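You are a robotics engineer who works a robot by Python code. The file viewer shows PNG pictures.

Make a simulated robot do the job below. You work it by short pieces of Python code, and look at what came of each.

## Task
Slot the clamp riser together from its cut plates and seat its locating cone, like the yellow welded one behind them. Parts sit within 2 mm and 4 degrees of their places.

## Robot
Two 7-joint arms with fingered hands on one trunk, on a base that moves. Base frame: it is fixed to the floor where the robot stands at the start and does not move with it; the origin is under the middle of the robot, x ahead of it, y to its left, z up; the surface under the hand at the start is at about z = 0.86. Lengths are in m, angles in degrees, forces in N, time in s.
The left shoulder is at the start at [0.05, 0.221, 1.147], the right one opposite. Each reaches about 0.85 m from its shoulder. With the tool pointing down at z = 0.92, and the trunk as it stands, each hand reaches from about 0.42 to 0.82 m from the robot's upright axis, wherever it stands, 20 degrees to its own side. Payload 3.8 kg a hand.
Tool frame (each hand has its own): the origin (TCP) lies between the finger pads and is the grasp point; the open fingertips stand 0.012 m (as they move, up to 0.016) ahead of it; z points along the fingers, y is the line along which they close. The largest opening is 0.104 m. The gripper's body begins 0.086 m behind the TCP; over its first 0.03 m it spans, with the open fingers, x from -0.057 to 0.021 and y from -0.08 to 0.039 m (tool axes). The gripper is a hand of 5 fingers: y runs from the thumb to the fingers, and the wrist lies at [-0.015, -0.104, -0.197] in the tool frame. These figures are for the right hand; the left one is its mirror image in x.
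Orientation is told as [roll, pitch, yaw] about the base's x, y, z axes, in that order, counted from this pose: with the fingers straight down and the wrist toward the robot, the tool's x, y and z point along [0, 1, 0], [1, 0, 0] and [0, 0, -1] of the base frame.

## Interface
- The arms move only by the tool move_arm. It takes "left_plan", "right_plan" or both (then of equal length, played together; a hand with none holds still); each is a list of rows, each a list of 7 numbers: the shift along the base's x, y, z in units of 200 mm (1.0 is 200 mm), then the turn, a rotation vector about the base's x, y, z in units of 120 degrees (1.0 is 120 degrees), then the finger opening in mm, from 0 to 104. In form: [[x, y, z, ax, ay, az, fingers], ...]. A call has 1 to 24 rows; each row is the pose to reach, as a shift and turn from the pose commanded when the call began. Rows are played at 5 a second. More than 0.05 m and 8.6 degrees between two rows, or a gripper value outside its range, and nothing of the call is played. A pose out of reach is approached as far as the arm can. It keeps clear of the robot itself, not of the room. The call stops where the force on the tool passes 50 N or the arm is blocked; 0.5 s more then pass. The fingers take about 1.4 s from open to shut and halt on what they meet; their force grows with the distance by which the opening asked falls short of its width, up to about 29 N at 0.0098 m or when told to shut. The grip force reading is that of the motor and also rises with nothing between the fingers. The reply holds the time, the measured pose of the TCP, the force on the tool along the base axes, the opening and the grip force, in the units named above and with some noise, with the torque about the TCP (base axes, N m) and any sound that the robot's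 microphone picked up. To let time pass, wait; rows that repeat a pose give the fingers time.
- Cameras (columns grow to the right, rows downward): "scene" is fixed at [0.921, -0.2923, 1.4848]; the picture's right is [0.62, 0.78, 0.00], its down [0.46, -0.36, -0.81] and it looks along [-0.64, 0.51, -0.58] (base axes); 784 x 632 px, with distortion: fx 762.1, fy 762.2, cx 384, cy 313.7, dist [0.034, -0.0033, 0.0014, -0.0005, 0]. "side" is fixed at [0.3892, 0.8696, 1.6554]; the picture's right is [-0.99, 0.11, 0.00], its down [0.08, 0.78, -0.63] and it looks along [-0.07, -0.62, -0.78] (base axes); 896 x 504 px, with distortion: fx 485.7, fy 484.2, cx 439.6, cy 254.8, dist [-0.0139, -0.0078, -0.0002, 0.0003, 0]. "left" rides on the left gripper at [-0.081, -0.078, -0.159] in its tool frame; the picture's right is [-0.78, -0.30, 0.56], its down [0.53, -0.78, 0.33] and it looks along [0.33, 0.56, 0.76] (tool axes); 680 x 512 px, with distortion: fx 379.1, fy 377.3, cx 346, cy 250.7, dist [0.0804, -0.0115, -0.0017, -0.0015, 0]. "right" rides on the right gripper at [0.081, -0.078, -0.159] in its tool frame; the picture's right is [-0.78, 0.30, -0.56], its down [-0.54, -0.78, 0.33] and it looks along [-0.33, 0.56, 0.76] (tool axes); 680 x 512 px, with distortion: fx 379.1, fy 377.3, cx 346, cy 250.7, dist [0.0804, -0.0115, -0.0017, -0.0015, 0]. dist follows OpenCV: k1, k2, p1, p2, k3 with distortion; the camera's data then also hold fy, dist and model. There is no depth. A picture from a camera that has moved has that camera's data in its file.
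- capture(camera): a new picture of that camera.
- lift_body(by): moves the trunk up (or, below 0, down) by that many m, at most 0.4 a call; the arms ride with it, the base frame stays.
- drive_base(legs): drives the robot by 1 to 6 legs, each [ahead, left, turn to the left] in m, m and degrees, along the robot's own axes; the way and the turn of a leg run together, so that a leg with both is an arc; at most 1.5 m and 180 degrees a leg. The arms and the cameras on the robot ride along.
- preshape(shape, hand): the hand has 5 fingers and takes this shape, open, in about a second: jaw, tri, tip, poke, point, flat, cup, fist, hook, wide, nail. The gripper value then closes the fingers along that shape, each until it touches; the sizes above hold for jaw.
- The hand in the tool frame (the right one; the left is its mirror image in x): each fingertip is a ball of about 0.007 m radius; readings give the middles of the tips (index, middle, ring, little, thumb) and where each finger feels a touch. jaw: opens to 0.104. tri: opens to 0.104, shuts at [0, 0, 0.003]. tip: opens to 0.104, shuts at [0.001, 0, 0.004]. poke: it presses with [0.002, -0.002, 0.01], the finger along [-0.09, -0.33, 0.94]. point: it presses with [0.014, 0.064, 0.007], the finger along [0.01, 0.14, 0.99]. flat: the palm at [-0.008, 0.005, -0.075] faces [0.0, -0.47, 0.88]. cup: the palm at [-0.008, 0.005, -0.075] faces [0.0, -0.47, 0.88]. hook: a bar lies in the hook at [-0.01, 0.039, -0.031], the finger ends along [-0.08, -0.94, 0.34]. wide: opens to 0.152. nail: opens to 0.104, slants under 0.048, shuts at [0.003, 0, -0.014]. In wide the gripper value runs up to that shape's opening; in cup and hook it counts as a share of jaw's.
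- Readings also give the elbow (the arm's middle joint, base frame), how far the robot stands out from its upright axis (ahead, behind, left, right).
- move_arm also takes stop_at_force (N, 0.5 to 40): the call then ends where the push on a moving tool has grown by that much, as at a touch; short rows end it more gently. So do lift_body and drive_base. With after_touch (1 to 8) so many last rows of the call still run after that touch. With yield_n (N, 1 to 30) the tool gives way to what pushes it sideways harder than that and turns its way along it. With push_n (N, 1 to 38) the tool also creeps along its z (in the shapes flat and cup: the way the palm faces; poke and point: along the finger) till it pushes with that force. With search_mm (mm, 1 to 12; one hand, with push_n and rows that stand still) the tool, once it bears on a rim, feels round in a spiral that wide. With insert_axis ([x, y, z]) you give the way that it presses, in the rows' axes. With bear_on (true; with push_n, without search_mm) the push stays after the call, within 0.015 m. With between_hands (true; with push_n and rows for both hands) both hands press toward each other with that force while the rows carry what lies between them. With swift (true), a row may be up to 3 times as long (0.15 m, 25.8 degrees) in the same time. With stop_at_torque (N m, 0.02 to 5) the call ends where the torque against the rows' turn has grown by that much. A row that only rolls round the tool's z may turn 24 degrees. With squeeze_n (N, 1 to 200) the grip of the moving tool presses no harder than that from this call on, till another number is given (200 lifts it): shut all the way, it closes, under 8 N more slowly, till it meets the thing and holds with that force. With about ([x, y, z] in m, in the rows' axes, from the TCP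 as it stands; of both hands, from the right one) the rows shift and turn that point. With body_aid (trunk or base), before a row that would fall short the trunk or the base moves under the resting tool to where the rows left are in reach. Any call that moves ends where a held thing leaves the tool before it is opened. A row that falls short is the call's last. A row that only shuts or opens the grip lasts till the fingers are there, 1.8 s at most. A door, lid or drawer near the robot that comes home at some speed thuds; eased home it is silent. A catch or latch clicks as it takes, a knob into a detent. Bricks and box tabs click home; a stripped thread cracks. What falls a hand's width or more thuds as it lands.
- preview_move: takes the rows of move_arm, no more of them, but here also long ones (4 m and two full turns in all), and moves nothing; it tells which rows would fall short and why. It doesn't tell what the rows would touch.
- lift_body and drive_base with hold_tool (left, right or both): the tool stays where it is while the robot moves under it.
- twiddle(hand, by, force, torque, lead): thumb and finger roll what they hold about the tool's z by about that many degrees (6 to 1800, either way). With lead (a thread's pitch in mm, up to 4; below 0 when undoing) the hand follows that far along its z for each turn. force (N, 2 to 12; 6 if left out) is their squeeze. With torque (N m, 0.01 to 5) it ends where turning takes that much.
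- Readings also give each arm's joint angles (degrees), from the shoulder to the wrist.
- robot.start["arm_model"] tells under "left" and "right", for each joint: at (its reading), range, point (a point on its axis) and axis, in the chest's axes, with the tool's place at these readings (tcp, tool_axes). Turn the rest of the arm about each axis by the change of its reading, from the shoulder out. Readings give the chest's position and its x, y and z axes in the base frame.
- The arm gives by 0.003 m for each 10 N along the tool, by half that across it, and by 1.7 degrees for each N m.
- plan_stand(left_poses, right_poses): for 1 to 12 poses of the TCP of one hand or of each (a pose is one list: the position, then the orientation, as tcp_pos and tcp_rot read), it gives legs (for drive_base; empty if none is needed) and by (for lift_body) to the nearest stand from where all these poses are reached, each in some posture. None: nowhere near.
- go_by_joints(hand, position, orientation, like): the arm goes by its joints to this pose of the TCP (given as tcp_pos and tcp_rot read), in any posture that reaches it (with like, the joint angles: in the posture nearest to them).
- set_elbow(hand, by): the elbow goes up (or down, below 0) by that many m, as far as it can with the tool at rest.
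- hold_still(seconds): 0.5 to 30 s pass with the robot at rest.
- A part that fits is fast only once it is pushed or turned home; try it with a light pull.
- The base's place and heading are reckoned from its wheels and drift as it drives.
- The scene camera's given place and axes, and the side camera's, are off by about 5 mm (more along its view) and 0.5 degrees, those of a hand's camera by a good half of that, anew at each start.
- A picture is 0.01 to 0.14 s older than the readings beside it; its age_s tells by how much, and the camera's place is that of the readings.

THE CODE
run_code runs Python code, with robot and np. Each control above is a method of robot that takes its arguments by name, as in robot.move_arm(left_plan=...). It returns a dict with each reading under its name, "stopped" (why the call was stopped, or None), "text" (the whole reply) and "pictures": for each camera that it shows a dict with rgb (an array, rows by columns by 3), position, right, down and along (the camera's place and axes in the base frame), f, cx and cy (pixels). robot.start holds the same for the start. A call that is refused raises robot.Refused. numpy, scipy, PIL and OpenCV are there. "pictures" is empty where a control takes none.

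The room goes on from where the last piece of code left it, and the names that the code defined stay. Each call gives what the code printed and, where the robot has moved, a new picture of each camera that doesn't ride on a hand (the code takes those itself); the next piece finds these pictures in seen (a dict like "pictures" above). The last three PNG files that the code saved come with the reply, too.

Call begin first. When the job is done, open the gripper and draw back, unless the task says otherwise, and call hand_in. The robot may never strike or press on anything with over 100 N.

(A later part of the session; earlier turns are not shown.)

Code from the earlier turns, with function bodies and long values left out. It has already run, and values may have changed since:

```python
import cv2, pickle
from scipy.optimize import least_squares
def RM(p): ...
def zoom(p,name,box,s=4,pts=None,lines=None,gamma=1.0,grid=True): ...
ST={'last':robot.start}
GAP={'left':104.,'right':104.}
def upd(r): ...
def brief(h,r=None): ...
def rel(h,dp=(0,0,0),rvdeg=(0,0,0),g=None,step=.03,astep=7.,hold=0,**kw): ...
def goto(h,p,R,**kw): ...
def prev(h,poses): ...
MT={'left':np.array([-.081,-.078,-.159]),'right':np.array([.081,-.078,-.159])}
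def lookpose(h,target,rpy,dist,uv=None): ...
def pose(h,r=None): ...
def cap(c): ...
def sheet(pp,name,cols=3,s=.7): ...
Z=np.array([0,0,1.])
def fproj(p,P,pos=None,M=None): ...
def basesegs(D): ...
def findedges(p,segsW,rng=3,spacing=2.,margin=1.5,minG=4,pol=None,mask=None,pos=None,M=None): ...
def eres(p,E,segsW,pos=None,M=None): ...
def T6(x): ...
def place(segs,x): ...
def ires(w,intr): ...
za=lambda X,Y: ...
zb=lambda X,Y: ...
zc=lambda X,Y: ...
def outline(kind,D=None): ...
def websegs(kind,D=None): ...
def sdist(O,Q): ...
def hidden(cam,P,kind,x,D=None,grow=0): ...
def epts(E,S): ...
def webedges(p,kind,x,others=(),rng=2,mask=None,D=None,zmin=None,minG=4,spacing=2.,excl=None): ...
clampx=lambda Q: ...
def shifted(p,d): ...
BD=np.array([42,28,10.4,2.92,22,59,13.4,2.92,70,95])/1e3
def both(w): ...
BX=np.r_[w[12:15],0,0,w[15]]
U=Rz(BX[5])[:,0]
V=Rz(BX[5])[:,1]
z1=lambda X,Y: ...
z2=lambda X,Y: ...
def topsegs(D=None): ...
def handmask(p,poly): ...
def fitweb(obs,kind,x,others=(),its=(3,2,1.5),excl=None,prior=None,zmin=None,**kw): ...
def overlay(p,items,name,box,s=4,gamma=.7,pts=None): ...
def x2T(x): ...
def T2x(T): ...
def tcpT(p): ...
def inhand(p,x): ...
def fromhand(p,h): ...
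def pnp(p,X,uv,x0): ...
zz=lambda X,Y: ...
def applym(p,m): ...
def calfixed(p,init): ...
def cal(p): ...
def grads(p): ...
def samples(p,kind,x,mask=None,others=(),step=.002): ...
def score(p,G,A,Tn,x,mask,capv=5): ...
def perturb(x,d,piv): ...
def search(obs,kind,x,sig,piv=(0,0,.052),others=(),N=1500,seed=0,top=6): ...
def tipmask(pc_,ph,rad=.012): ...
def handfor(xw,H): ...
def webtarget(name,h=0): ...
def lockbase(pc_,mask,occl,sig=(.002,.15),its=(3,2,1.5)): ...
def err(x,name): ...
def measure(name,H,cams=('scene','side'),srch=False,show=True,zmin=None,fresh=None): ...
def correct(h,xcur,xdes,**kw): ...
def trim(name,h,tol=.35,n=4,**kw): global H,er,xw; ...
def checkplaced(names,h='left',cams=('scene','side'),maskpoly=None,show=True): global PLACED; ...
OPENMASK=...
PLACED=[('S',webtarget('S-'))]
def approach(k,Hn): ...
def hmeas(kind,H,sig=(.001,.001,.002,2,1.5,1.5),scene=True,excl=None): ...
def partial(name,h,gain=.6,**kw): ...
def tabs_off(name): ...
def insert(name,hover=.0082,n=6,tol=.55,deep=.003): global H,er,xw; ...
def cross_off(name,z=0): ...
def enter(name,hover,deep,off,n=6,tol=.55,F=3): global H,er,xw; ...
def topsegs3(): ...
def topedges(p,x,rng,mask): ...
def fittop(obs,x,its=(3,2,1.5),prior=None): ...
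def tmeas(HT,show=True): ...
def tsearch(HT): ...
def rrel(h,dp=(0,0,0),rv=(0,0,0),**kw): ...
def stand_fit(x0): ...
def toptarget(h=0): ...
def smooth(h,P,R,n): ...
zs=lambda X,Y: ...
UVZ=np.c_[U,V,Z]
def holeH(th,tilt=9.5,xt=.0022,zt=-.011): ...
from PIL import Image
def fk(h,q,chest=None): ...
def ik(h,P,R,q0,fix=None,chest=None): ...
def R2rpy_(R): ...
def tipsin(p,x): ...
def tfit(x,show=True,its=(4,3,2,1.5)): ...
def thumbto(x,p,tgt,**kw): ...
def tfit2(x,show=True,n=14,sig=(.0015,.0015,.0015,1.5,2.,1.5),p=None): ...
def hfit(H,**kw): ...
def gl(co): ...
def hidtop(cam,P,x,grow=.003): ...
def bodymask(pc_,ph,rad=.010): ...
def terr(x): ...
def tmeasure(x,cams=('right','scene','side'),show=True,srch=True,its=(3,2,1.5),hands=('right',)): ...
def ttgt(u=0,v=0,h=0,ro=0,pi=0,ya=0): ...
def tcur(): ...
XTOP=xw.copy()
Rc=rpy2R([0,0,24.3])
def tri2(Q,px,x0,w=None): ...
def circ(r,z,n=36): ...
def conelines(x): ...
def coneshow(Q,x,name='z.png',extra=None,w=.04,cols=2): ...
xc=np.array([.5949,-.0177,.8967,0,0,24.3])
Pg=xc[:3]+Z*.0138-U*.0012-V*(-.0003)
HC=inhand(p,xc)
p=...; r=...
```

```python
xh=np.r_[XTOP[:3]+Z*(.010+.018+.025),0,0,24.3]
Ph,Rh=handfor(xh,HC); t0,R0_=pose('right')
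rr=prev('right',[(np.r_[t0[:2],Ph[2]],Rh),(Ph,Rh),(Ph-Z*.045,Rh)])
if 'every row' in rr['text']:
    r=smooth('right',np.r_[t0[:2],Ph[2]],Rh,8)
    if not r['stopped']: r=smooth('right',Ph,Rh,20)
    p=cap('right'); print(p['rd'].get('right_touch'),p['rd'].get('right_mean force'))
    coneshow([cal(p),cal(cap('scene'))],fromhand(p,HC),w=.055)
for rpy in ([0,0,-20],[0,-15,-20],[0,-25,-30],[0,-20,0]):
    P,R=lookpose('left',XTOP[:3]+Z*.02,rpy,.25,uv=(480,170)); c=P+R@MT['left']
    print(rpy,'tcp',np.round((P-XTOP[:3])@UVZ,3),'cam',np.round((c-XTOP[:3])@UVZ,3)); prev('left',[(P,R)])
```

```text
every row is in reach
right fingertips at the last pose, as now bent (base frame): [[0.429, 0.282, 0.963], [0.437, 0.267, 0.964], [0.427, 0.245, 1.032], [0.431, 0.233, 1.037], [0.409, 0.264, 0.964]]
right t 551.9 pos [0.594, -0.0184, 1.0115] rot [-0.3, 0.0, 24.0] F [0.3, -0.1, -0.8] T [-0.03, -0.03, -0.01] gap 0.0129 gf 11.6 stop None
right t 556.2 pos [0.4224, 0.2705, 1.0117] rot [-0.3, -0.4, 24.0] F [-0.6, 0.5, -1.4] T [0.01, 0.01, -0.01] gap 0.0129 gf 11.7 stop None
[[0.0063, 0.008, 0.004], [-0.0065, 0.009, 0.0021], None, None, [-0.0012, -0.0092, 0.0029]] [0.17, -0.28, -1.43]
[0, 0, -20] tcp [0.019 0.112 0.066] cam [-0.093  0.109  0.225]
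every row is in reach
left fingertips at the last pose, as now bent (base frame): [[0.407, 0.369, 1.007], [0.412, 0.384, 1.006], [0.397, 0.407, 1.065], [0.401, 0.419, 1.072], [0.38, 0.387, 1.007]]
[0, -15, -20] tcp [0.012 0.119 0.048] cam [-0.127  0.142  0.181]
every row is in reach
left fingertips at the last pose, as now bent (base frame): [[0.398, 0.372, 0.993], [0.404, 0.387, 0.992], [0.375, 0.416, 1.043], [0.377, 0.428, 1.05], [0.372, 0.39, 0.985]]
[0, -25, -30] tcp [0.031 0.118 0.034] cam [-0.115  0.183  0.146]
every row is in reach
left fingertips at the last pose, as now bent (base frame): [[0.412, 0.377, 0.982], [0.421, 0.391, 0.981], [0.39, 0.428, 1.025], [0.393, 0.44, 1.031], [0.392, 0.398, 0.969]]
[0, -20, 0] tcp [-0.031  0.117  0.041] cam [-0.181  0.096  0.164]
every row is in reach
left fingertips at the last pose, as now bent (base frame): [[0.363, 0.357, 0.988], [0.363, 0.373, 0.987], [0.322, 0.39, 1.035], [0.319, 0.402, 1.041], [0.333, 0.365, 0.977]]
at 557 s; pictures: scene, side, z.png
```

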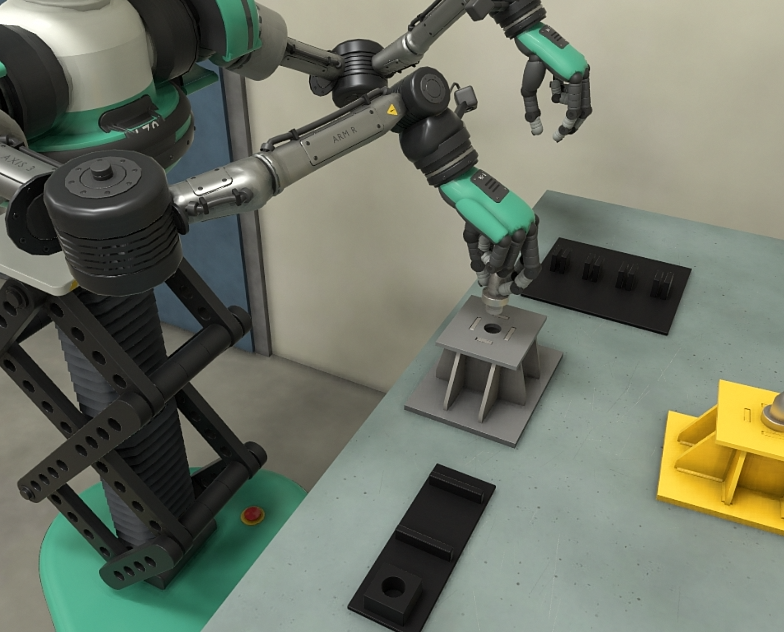

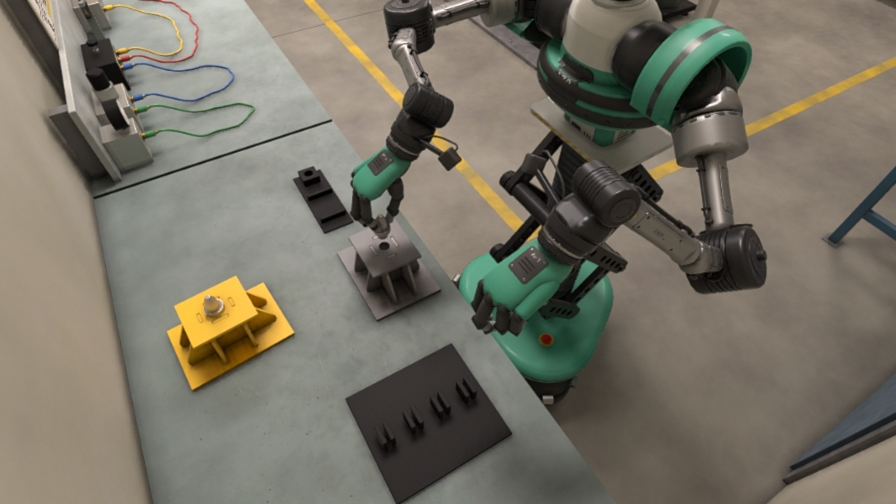

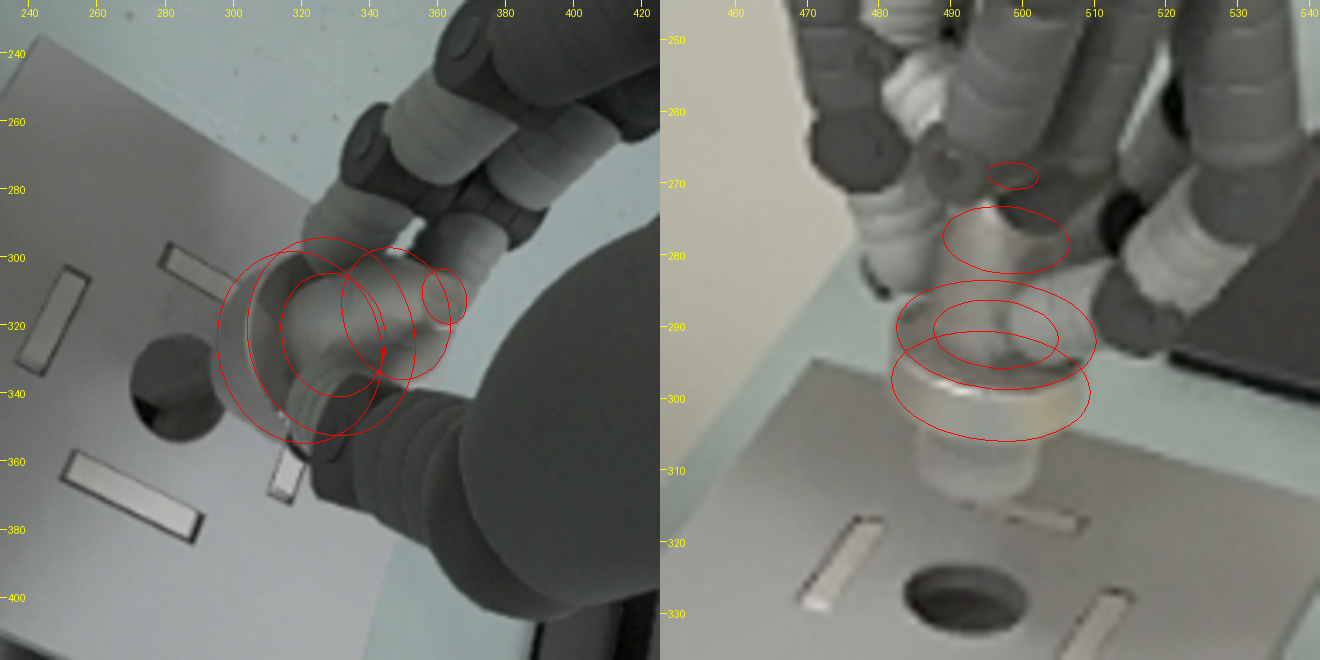

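```python
for rpy,dist,uv in (([0,-35,-20],.26,(470,170)),([0,-40,-10],.26,(480,190)),([0,-35,0],.26,(500,170)),([0,-45,0],.27,(500,190))):
    P,R=lookpose('left',XTOP[:3]+Z*.015,rpy,dist,uv=uv); c=P+R@MT['left']; w=P+R@np.array([.015,-.104,-.197])
    print(rpy,'tcp',np.round((P-XTOP[:3])@UVZ,3),'cam',np.round((c-XTOP[:3])@UVZ,3),'wrist',np.round((w-XTOP[:3])@UVZ,3)); prev('left',[(P,R)])
```

```text
[0, -35, -20] tcp [-0.002  0.127  0.016] cam [-0.169  0.177  0.101] wrist [-0.133  0.276  0.118]
every row is in reach
left fingertips at the last pose, as now bent (base frame): [[0.38, 0.374, 0.966], [0.386, 0.389, 0.965], [0.343, 0.422, 1.001], [0.343, 0.435, 1.006], [0.359, 0.39, 0.948]]
[0, -40, -10] tcp [-0.022  0.121  0.022] cam [-0.201  0.145  0.093] wrist [-0.184  0.249  0.106]
every row is in reach
left fingertips at the last pose, as now bent (base frame): [[0.366, 0.362, 0.973], [0.37, 0.378, 0.972], [0.319, 0.404, 1.004], [0.316, 0.417, 1.008], [0.344, 0.374, 0.953]]
[0, -35, 0] tcp [-0.035  0.13   0.025] cam [-0.21   0.12   0.111] wrist [-0.21   0.225  0.127]
every row is in reach
left fingertips at the last pose, as now bent (base frame): [[0.352, 0.367, 0.976], [0.353, 0.383, 0.975], [0.301, 0.4, 1.011], [0.296, 0.412, 1.016], [0.327, 0.375, 0.958]]
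[0, -45, 0] tcp [-0.045  0.128  0.023] cam [-0.231  0.123  0.08 ] wrist [-0.233  0.229  0.089]
every row is in reach
left fingertips at the last pose, as now bent (base frame): [[0.343, 0.361, 0.976], [0.343, 0.377, 0.975], [0.286, 0.394, 1.001], [0.281, 0.406, 1.006], [0.321, 0.369, 0.954]]
at 557 s; pictures: scene, side
```

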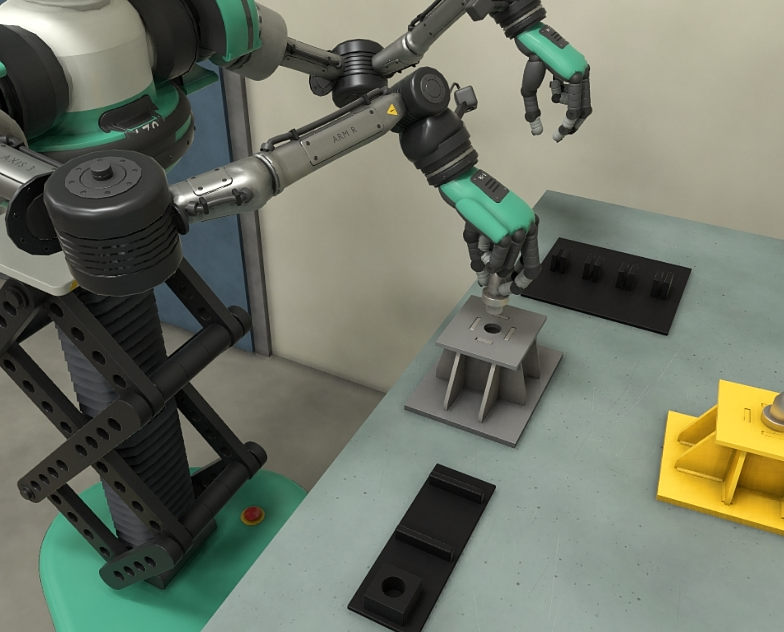

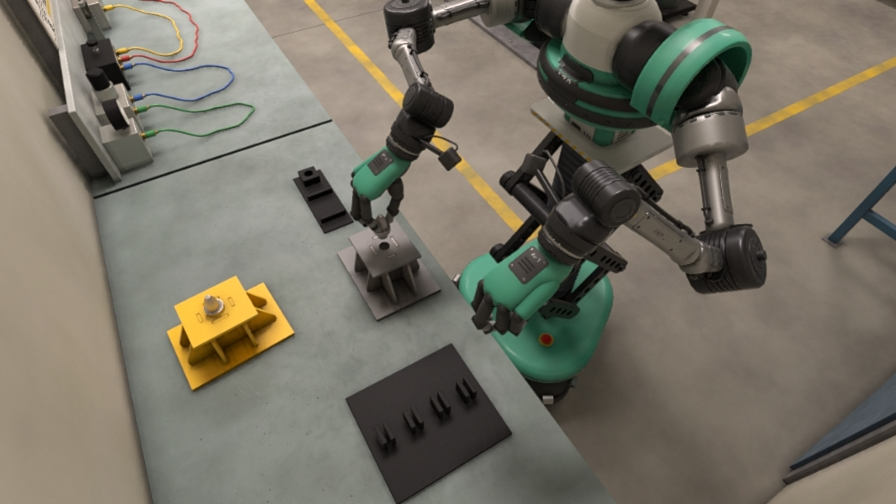

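```python
PLV,RLV=lookpose('left',XTOP[:3]+Z*.015,[0,-40,-10],.26,uv=(480,190))
rr=prev('left',[(PLV+V*.08+Z*.06,RLV),(PLV,RLV)])
if 'every row' in rr['text']:
    r=goto('left',PLV+V*.08+Z*.06,RLV); brief('left')
    r=goto('left',PLV,RLV,step=.015); brief('left')
    pl=cap('left'); p=cap('right'); Image.fromarray(pl['rgb']).save('a.png')
    coneshow([cal(pl),cal(cap('scene'))],fromhand(p,HC)-np.r_[0,0,0,0,0,0],w=.055)
```

```text
every row is in reach
left fingertips at the last pose, as now bent (base frame): [[0.366, 0.362, 0.973], [0.37, 0.378, 0.972], [0.319, 0.404, 1.004], [0.316, 0.417, 1.008], [0.344, 0.374, 0.953]]
left t 558.7 pos [0.3198, 0.4446, 1.0251] rot [-0.3, -39.9, -9.9] F [-0.8, 0.5, 0.5] T [0.01, -0.01, 0.03] gap 0.019 gf 0.1 stop None
left t 560.6 pos [0.3566, 0.372, 0.9673] rot [0.1, -40.1, -10.2] F [0.1, -0.2, 0.3] T [0.0, -0.01, -0.01] gap 0.019 gf 0.0 stop None
at 562 s; pictures: scene, side, a.png, z.png
```

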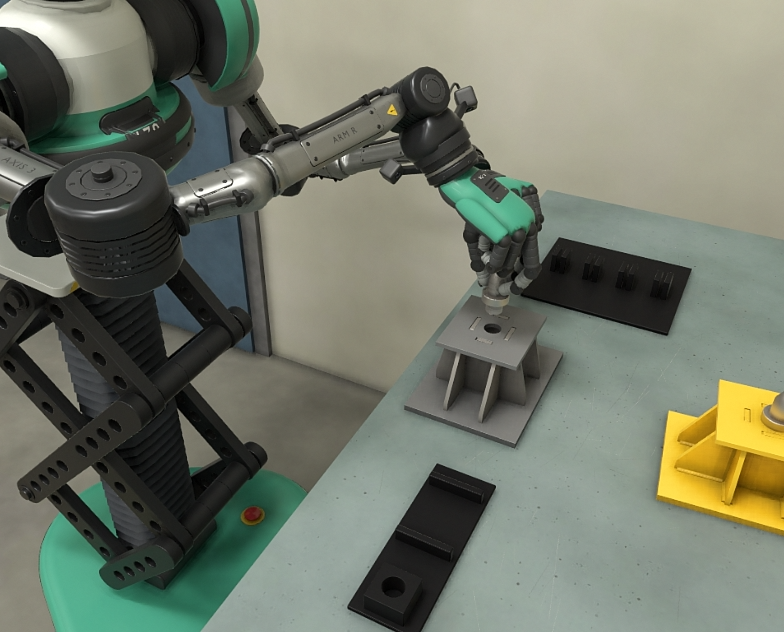

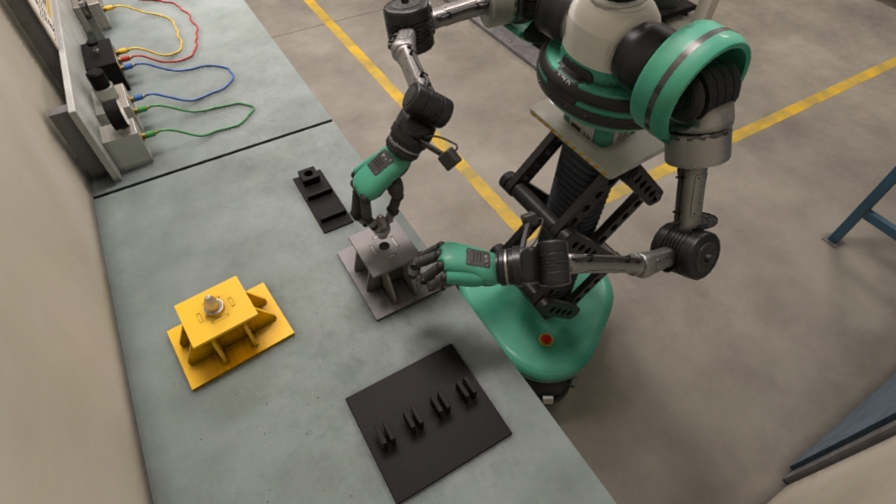

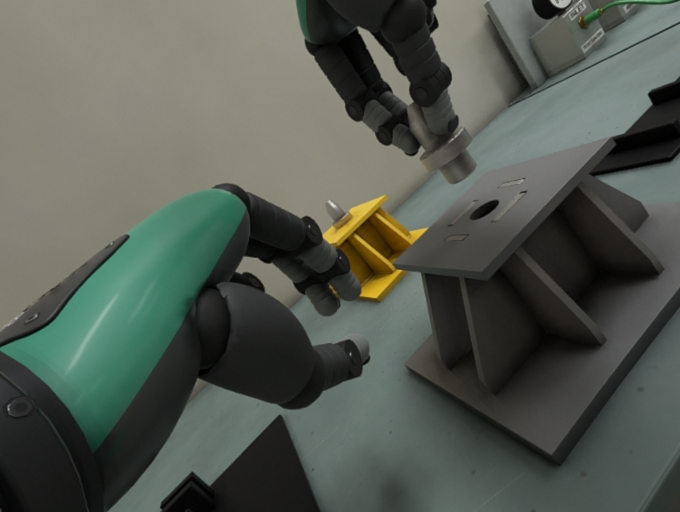

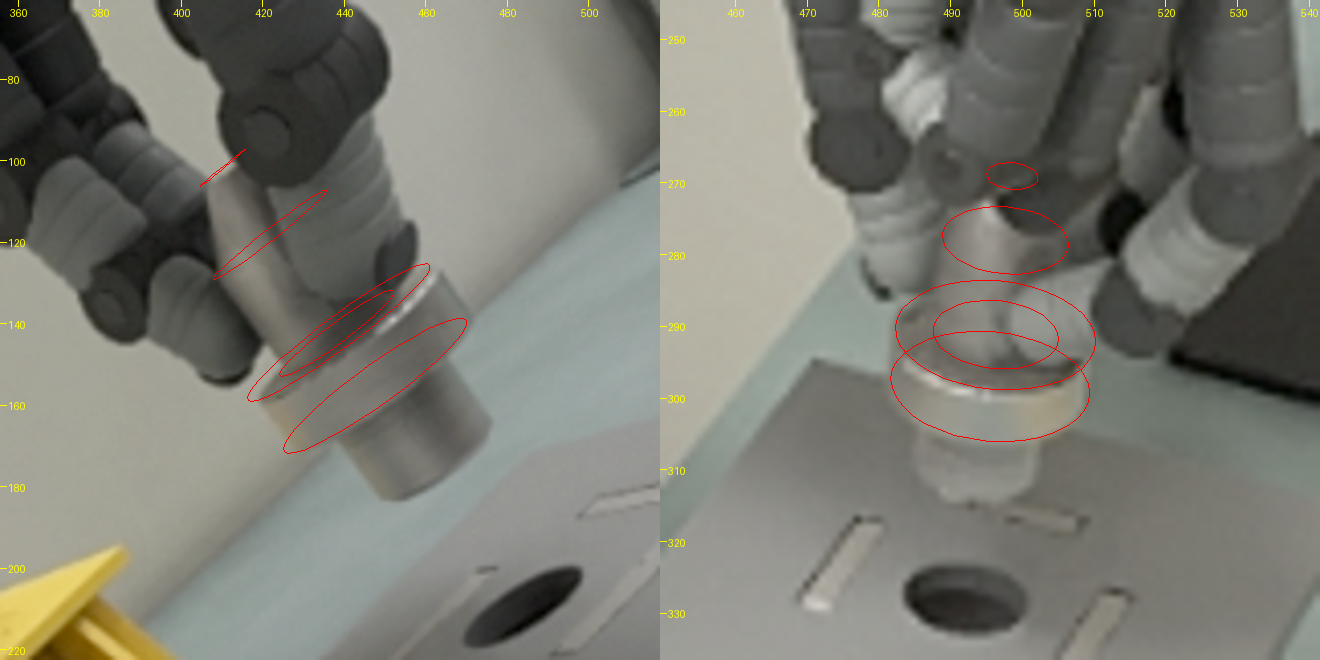

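```python
CP=np.array([.016,.010,.010,.0145,.010])  # rf, tf, rs, Ls, rb
def conesegs(cam,x,CP,kind):
    rf,tf,rs,Ls,rb=CP; t,R=T6(x); c=(cam-t)@R; a0=np.arctan2(c[1],c[0]); d=np.hypot(c[0],c[1]); S=[]
    P=lambda r,a,z:np.array([r*np.cos(a),r*np.sin(a),z])
    def sil(r,z0,z1):
        da=np.arccos(r/d)
        for s in(-1,1): S.append((P(r,a0+s*da,z0),P(r,a0+s*da,z1)))
    def arc(r,z,lim=72,n=8):
        an=a0+np.radians(np.linspace(-lim,lim,n+1)); rr=r*(1+np.radians(2*lim/n)**2/12)
        for i in range(n): S.append((P(rr,an[i],z),P(rr,an[i+1],z)))
    if kind=='left': sil(rf,-.001,-tf+.001); sil(rs,-tf-.003,-tf-Ls+.001); arc(rf,-tf); arc(rs,-tf-Ls)
    elif kind=='scene': sil(rf,-.001,-tf+.001); sil(rs,-tf-.006,-tf-Ls+.001); arc(rf,-tf); arc(rs,-tf-Ls,60,5)
    elif kind=='right': arc(rf,-tf,55,8)
    return place(np.array(S),x)
def lockall(pc,m,sg,its=(3,2,1.5)):
    SB=place(basesegs(BD),BX); SW=[place(websegs(k),xx) for k,xx in PLACED]; S3=place(topsegs3(),XTOP); mm=np.zeros(6)
    for rng in its:
        q=applym(pc,mm); d=[]
        E=findedges(q,SB,rng=rng,pol=[1]*32+[0]*4,mask=m,minG=6)
        if len(E):
            P=epts(E,SB); ok=(E[:,0]>=32)&~hidtop(q['position'],P,XTOP)
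            for k2,x2 in PLACED: ok&=~hidden(q['position'],P,k2,x2,grow=.003)
            d.append((E[ok],SB,.5))
        for j,(k,xx) in enumerate(PLACED):
            E=webedges(q,k,xx,[o for j2,o in enumerate(PLACED) if j2!=j],rng=rng,mask=m,zmin=BX[2]+.002,minG=6)
            if len(E): d.append((E[~hidtop(q['position'],epts(E,SW[j]),XTOP)],SW[j],.5))
        E=topedges(q,XTOP,rng,m); E=E[E[:,0]>=16]; d.append((E[E[:,0]>=28],S3,1)); d.append((E[E[:,0]<28],S3,2)); d=[a for a in d if len(a[0])]
        s=least_squares(lambda mm:np.concatenate([eres(applym(pc,mm),E,S)*w for E,S,w in d]+[mm[:3]/sg[0]*.5,mm[3:]/sg[1]*.5]),mm,loss='soft_l1',f_scale=.25,x_scale=[.001]*3+[.1]*3); mm=s.x
    q=applym(pc,mm); q['bE']=np.concatenate([a[0][:,2:4] for a in d]); q['lock']=(mm,np.median(np.abs(s.fun))); return q
def cerr(x,CP):
    b=place([[0,0,-CP[1]-CP[3]]],x)[0]; ax=T6(x)[1][:,2]@UVZ
    return np.r_[(b-XTOP[:3])@UVZ*1e3,np.degrees(ax[:2])]
def cmeasure(HC,free=False,show=True,x0=None):
    global CP
    pr=cap('right'); pl=cap('left'); ps=cap('scene'); x=fromhand(pr,HC) if x0 is None else np.array(x0); Q=[]
    for p in (pl,ps,pr):
        pc=cal(p); m=np.zeros(pc['rgb'].shape[:2],np.uint8); mh=m>0
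        if p['cam']=='left': mh=handmask(pc,OPENMASK)
        if p['cam']=='right': mh=handmask(pc,[(316,335),(310,370),(345,380),(400,410),(680,512),(680,150),(400,180),(310,280),(340,330)])
        else: mh=mh|bodymask(pc,pr,.008)
        pts=np.concatenate([fproj(pc,place(circ(r_+.002,z),x)) for r_,z in((.016,0),(.016,-.01),(.010,-.025),(.01,.02))]); cv2.fillConvexPoly(m,cv2.convexHull(pts.astype(np.int32)),1)
        Q.append((lockall(pc,mh|(m>0),(.0005,.03) if p['cam']=='scene' else (.0015,.15)),mh if p['cam']=='right' else None))
    z=np.r_[x[:5],CP]; z0=z.copy(); X=lambda z:np.r_[z[:5],x[5]]
    for rng in (4,3,2,1.5):
        EE=[findedges(q,conesegs(q['position'],X(z),z[5:],q['cam']),rng=rng,spacing=1.2,margin=.5,minG=3,mask=m) for q,m in Q]
        def f(z): return np.concatenate([eres(q,E,conesegs(q['position'],X(z),z[5:],q['cam']))*(.5 if q['cam']=='right' else 1) for (q,m),E in zip(Q,EE) if len(E)]+[(z[5:]-z0[5:])/(.0005 if free else .00002),(z[3:5]-z0[3:5])/10])
        s=least_squares(f,z,loss='soft_l1',f_scale=.25,x_scale=[.001]*3+[1,1]+[.001]*5); z=s.x
    x=X(z)
    if free: CP=z[5:]; print('dims',CP*1e3)
    e=cerr(x,CP); print('CONE end(u,v,h | lean u,v)',np.round(e,2),'res',round(np.median(np.abs(s.fun)),2),[len(E) for E in EE],'F',pr['rd'].get('right_mean force'),[np.round(q['lock'][1],2) for q,m in Q])
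    if show:
        ims=[]
        for (q,m),E in zip(Q,EE):
            c=fproj(q,(x[:3]+XTOP[:3])/2)[0]; hw=int(.045*q['f']/np.linalg.norm(q['position']-x[:3]))
            ims.append(zoom(q,None,(int(c[0])-hw,int(c[1])-hw,int(c[0])+hw,int(c[1])+hw),300/hw,gamma=.7,pts=E[:,2:4],lines=[fproj(q,s_) for s_ in conesegs(q['position'],x,CP,q['cam'])]+[fproj(q,place(circ(.0103,0),XTOP))]).resize((600,600)))
        sheet(ims,'m.png',cols=3,s=1)
    q=Q[2][0]; pc=cal(pr); A=RM(q).T@RM(pc); Tm=np.eye(4); Tm[:3,:3]=A; Tm[:3,3]=q['position']-A@pc['position']; ST['cQ']=Q
    return x,inhand(pr,T2x(np.linalg.inv(Tm)@x2T(x))),e
xcw,HC,ce=cmeasure(HC,free=True)
```

```text
dims [15.8241 10.      9.8244 15.4662 10.    ]
CONE end(u,v,h | lean u,v) [-0.61 -2.08 27.62 -0.03  1.  ] res 0.17 [116, 52, 33] F [-0.13, -0.05, -1.62] [np.float64(0.2), np.float64(0.12), np.float64(0.09)]
at 563 s; pictures: scene, side, m.png
```

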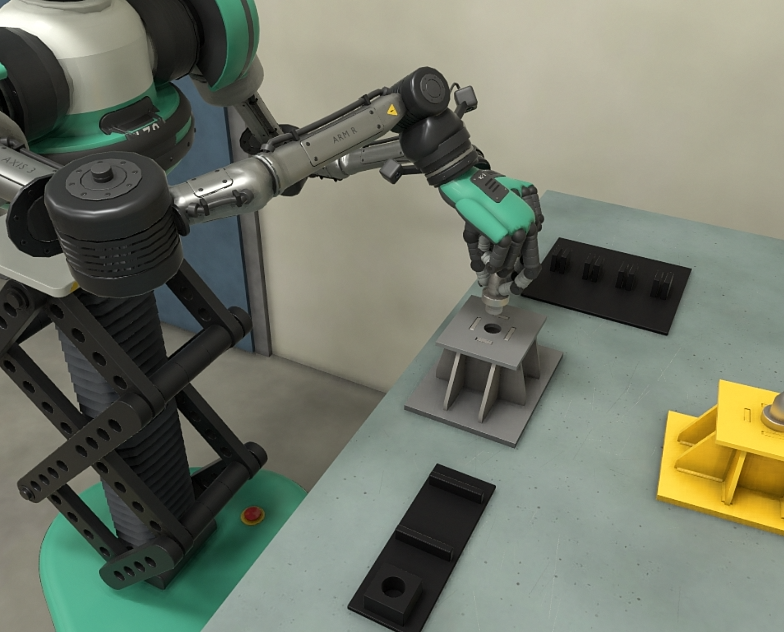

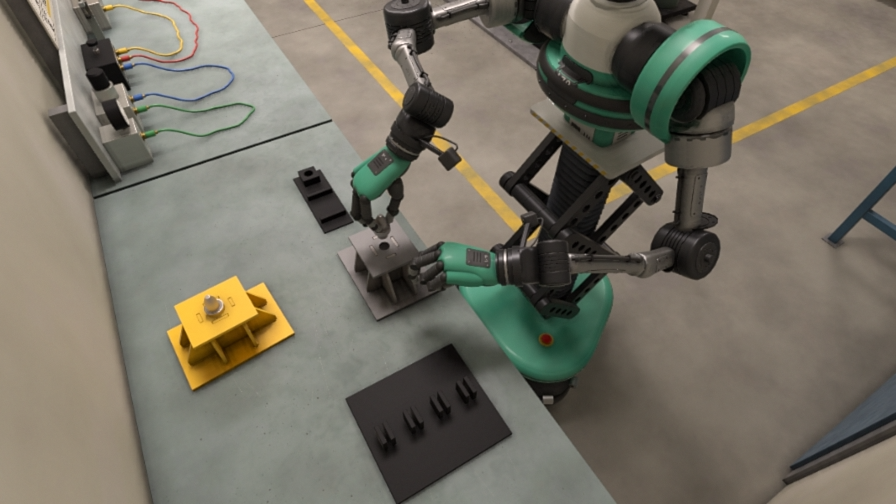

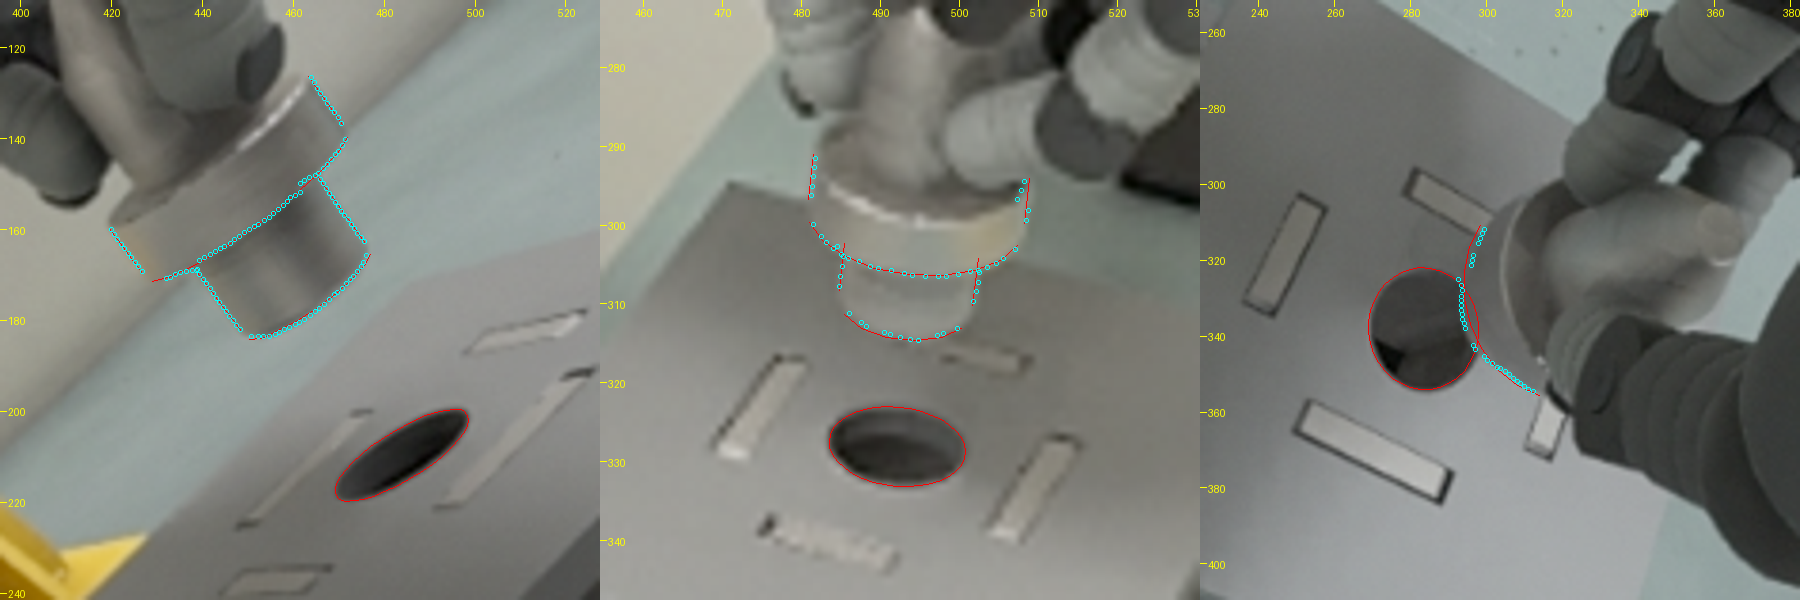

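```python
def ctgt(u,v,h): return np.r_[XTOP[:3]+UVZ@np.array([u,v,h])*1e-3+Z*(CP[1]+CP[3]),0,0,xcw[5]]
r=correct('right',xcw,ctgt(0,0,3.5),step=.004,stop_at_force=3); brief('right')
xcw,HC,ce=cmeasure(HC)
```

```text
right t 564.5 pos [0.4231, 0.2735, 0.9877] rot [1.1, -0.3, 24.1] F [-0.3, 0.0, -1.5] T [0.02, 0.0, 0.0] gap 0.0129 gf 12.4 stop None
CONE end(u,v,h | lean u,v) [ 0.56  0.05  3.29 -0.12  0.03] res 0.2 [111, 50, 38] F [0.06, -0.32, -1.5] [np.float64(0.2), np.float64(0.12), np.float64(0.09)]
at 565 s; pictures: scene, side, m.png
```

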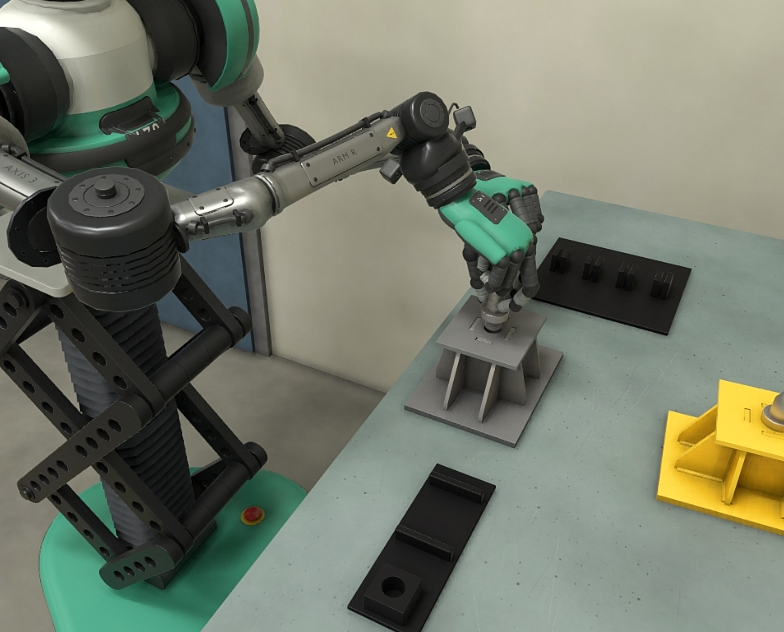

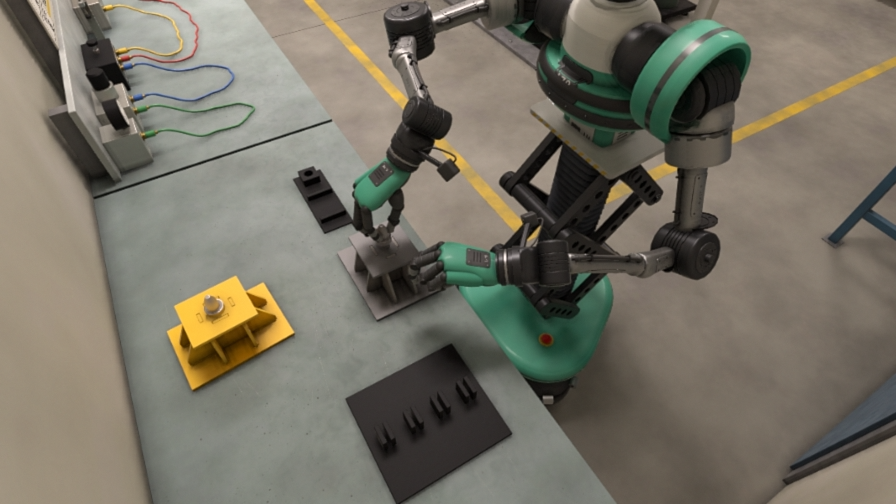

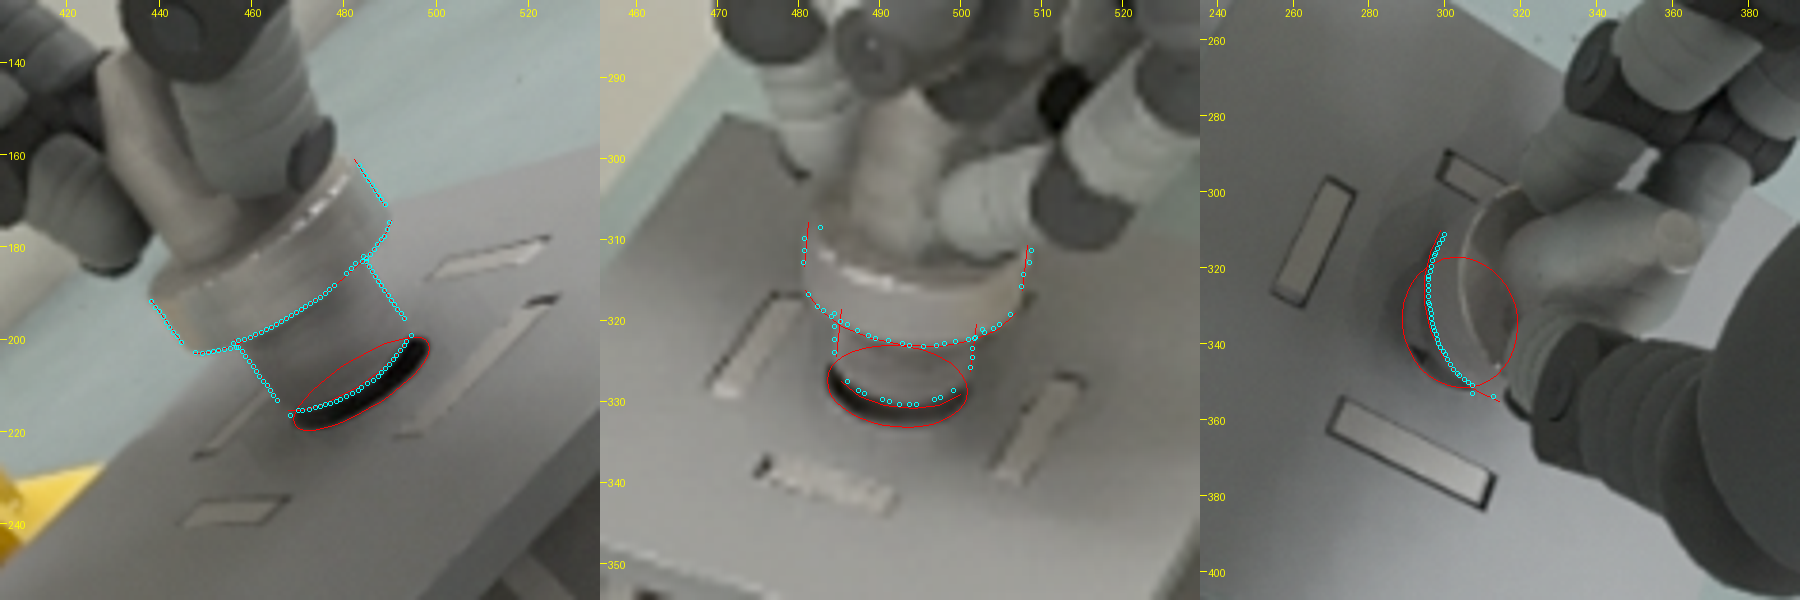

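```python
r=rel('right',-U*.0004-Z*.008,step=.001,stop_at_force=3); brief('right')
pr=cap('right'); pl=cap('left'); ps=cap('scene'); print(pr['rd'].get('right_mean force'))
xg=fromhand(pr,HC); print(cerr(xg,CP))
coneshow([cal(pl),cal(ps)],xg,w=.045)
```

```text
right t 567.5 pos [0.4211, 0.2727, 0.9798] rot [0.8, -0.3, 24.0] F [-0.3, 0.6, -1.9] T [-0.02, 0.01, 0.02] gap 0.0127 gf 11.7 stop None
[-0.02, 0.58, -1.64]
[ 1.6584  1.5324 -4.0794 -0.0762  0.1764]
at 569 s; pictures: scene, side, z.png
```

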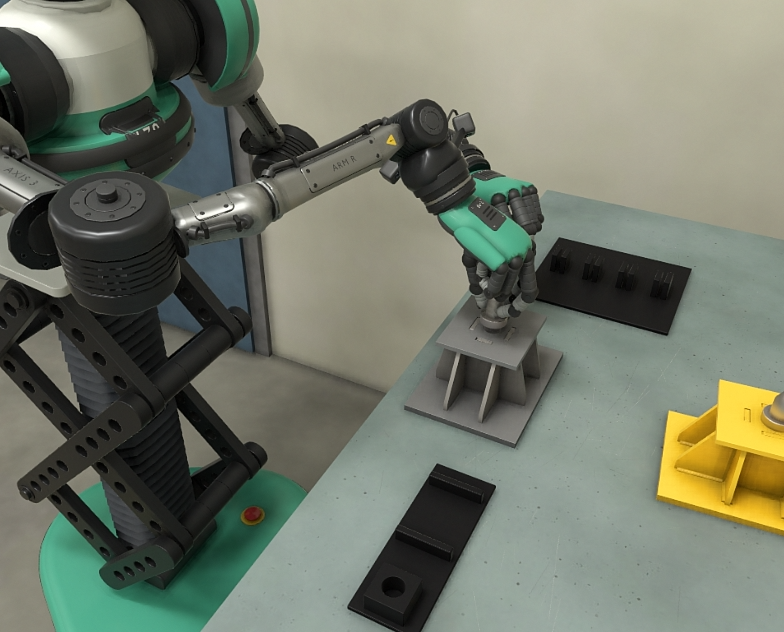

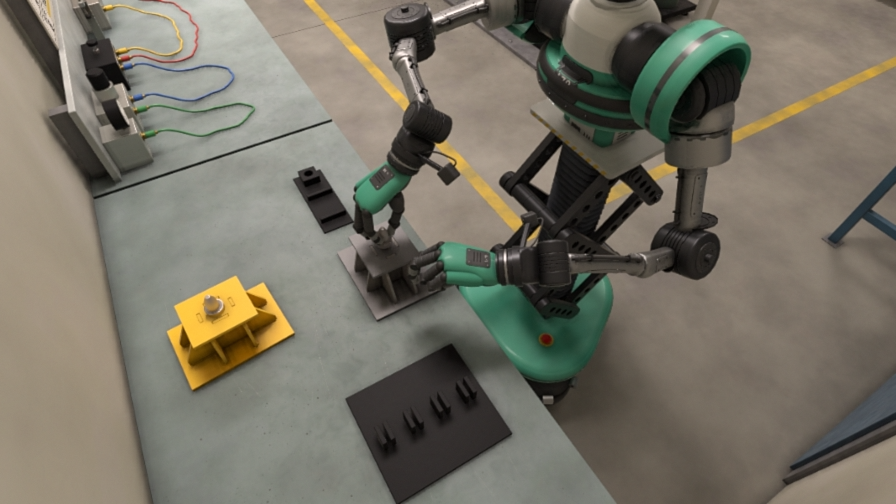

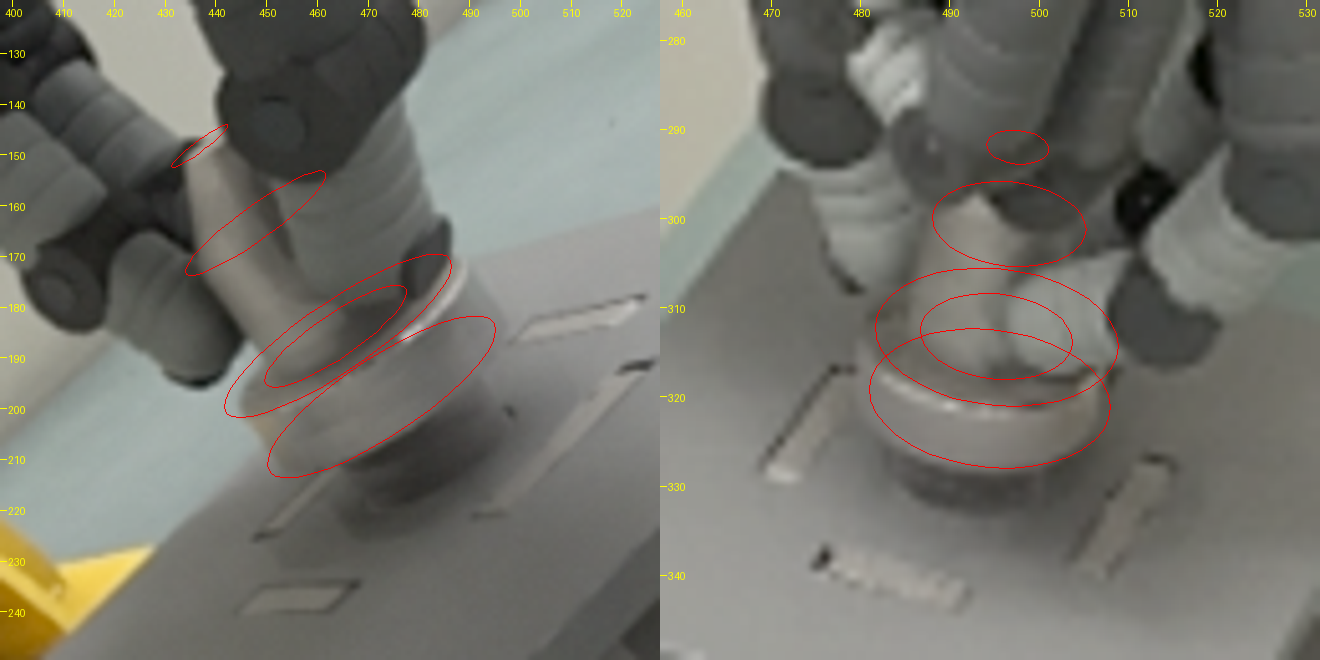

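```python
r=rel('right',-Z*.0135,step=.001,stop_at_force=4); brief('right'); print(r['text'][:300])
pr=cap('right'); pl=cap('left'); ps=cap('scene'); print(pr['rd'].get('right_mean force'))
xg=fromhand(pr,HC); print(cerr(xg,CP))
XC=np.r_[XTOP[:3]+Z*.010,0,0,24.3]
coneshow([cal(pl),cal(ps)],XC,w=.045)
```

```text
STOPPED stopped in row 14 (right hand): the force on the tool changed by as much as was asked; the commanded pose now lies on the row's line, as far along as the tool got
right t 572.1 pos [0.4223, 0.2735, 0.9689] rot [0.8, -0.3, 24.0] F [-0.6, 0.6, -0.6] T [0.0, -0.01, 0.0] gap 0.0127 gf 11.9 stop stopped in row 14 (right hand): the force on the tool changed by as much as was asked; the commanded pose now lies on the row's line, as far along as the tool got
t: 572.1
left_tcp_pos: [0.3563, 0.3721, 0.9674]
left_tcp_rot: [0.1, -40.1, -10.2]
left_ft_force: [-0.8, 0.5, -0.1]
left_ft_torque: [-0.02, -0.01, 0.03]
left_finger_gap: 0.019
left_gripper_force: 0.1
left_shape: tri
left_fingertips: [[-0.0081, 0.015, 0.0034], [0.0086, 0.0151, 0.004], [0.0253, -0.0071
[-0.32, -0.6, -0.8]
[ -0.1497   2.1505 -14.6598  -0.1283   0.2113]
at 573 s; pictures: scene, side, z.png
```

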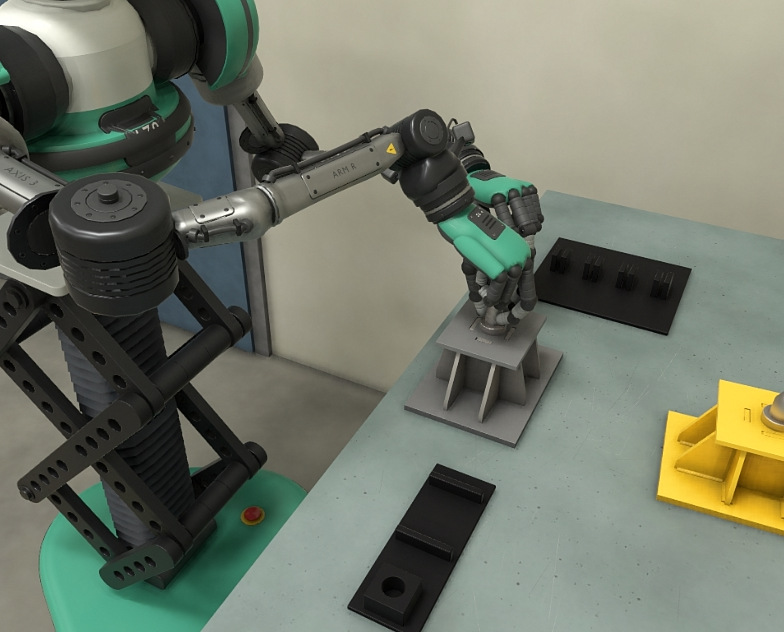

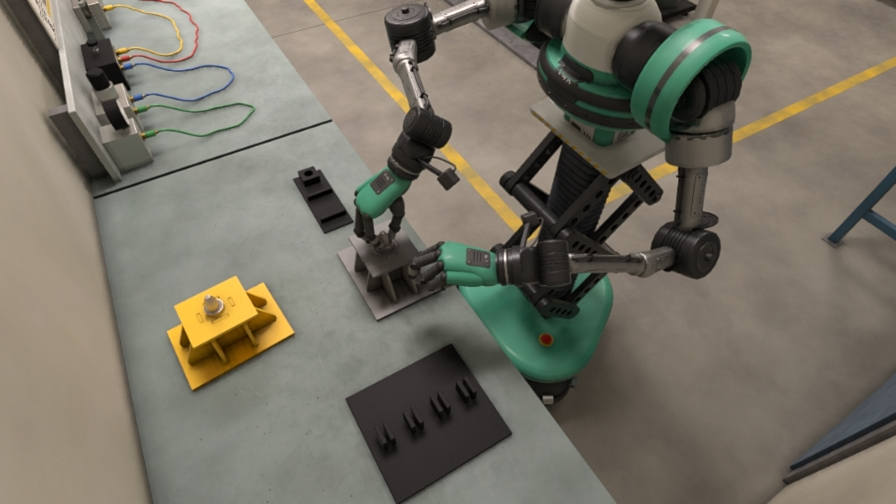

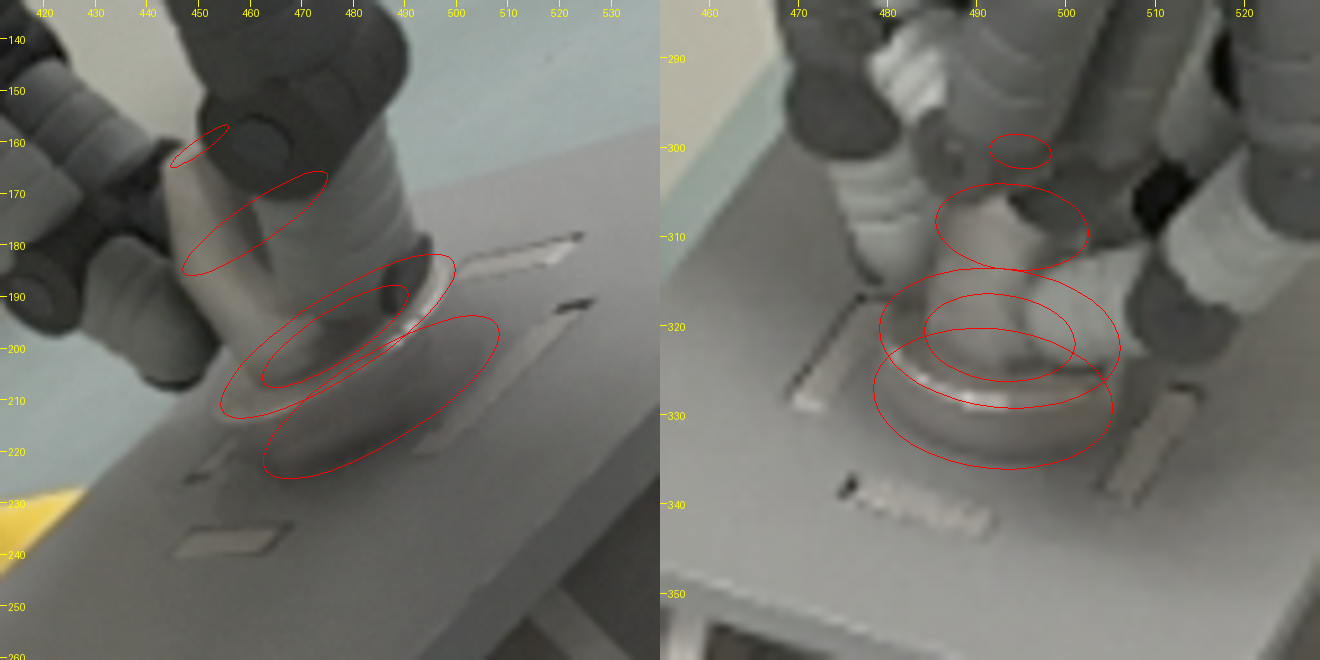

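```python
r=rel('right',-Z*.004,step=.0007,stop_at_force=8); brief('right')
print([l for l in r['text'].split('\n') if not l.startswith(('left','right','chest','robot','trunk','stands'))])
GAP['right']=40
r=upd(robot.move_arm(right_plan=[[0,0,0,0,0,0,g] for g in (18,24,32,40,40)],squeeze_n=200)); brief('right')
p=cap('right'); print(tipsin(p,XC).tolist(),p['rd'].get('right_touch'))
r=rel('right',Z*.05,step=.005,stop_at_force=2.5); brief('right')
if not r['stopped']: r=rel('right',Z*.04-V*.06,step=.02); brief('right')
```

```text
right t 574.4 pos [0.4219, 0.2739, 0.9678] rot [0.9, -0.4, 24.0] F [-1.3, -0.8, 5.1] T [-0.03, -0.02, -0.01] gap 0.0129 gf 11.6 stop None
['t: 574.4']
right t 578.0 pos [0.4222, 0.2742, 0.9679] rot [0.9, -0.2, 24.0] F [-1.1, -0.1, 0.5] T [-0.01, -0.08, -0.03] gap 0.0377 gf 0.1 stop None
[[28.7, 9.5, 9.7], [28.6, -7.9, 9.5], [-25.8, 1.3, 10.0]] None
right t 580.9 pos [0.421, 0.2724, 1.0145] rot [1.0, -0.2, 24.0] F [0.1, 0.9, -0.7] T [-0.02, 0.0, 0.0] gap 0.0377 gf 0.1 stop None
right t 582.3 pos [0.4459, 0.217, 1.0538] rot [1.0, -0.2, 24.0] F [0.1, -0.1, 0.0] T [-0.02, 0.01, 0.03] gap 0.0377 gf 0.0 stop None
at 582 s; pictures: scene, side
```

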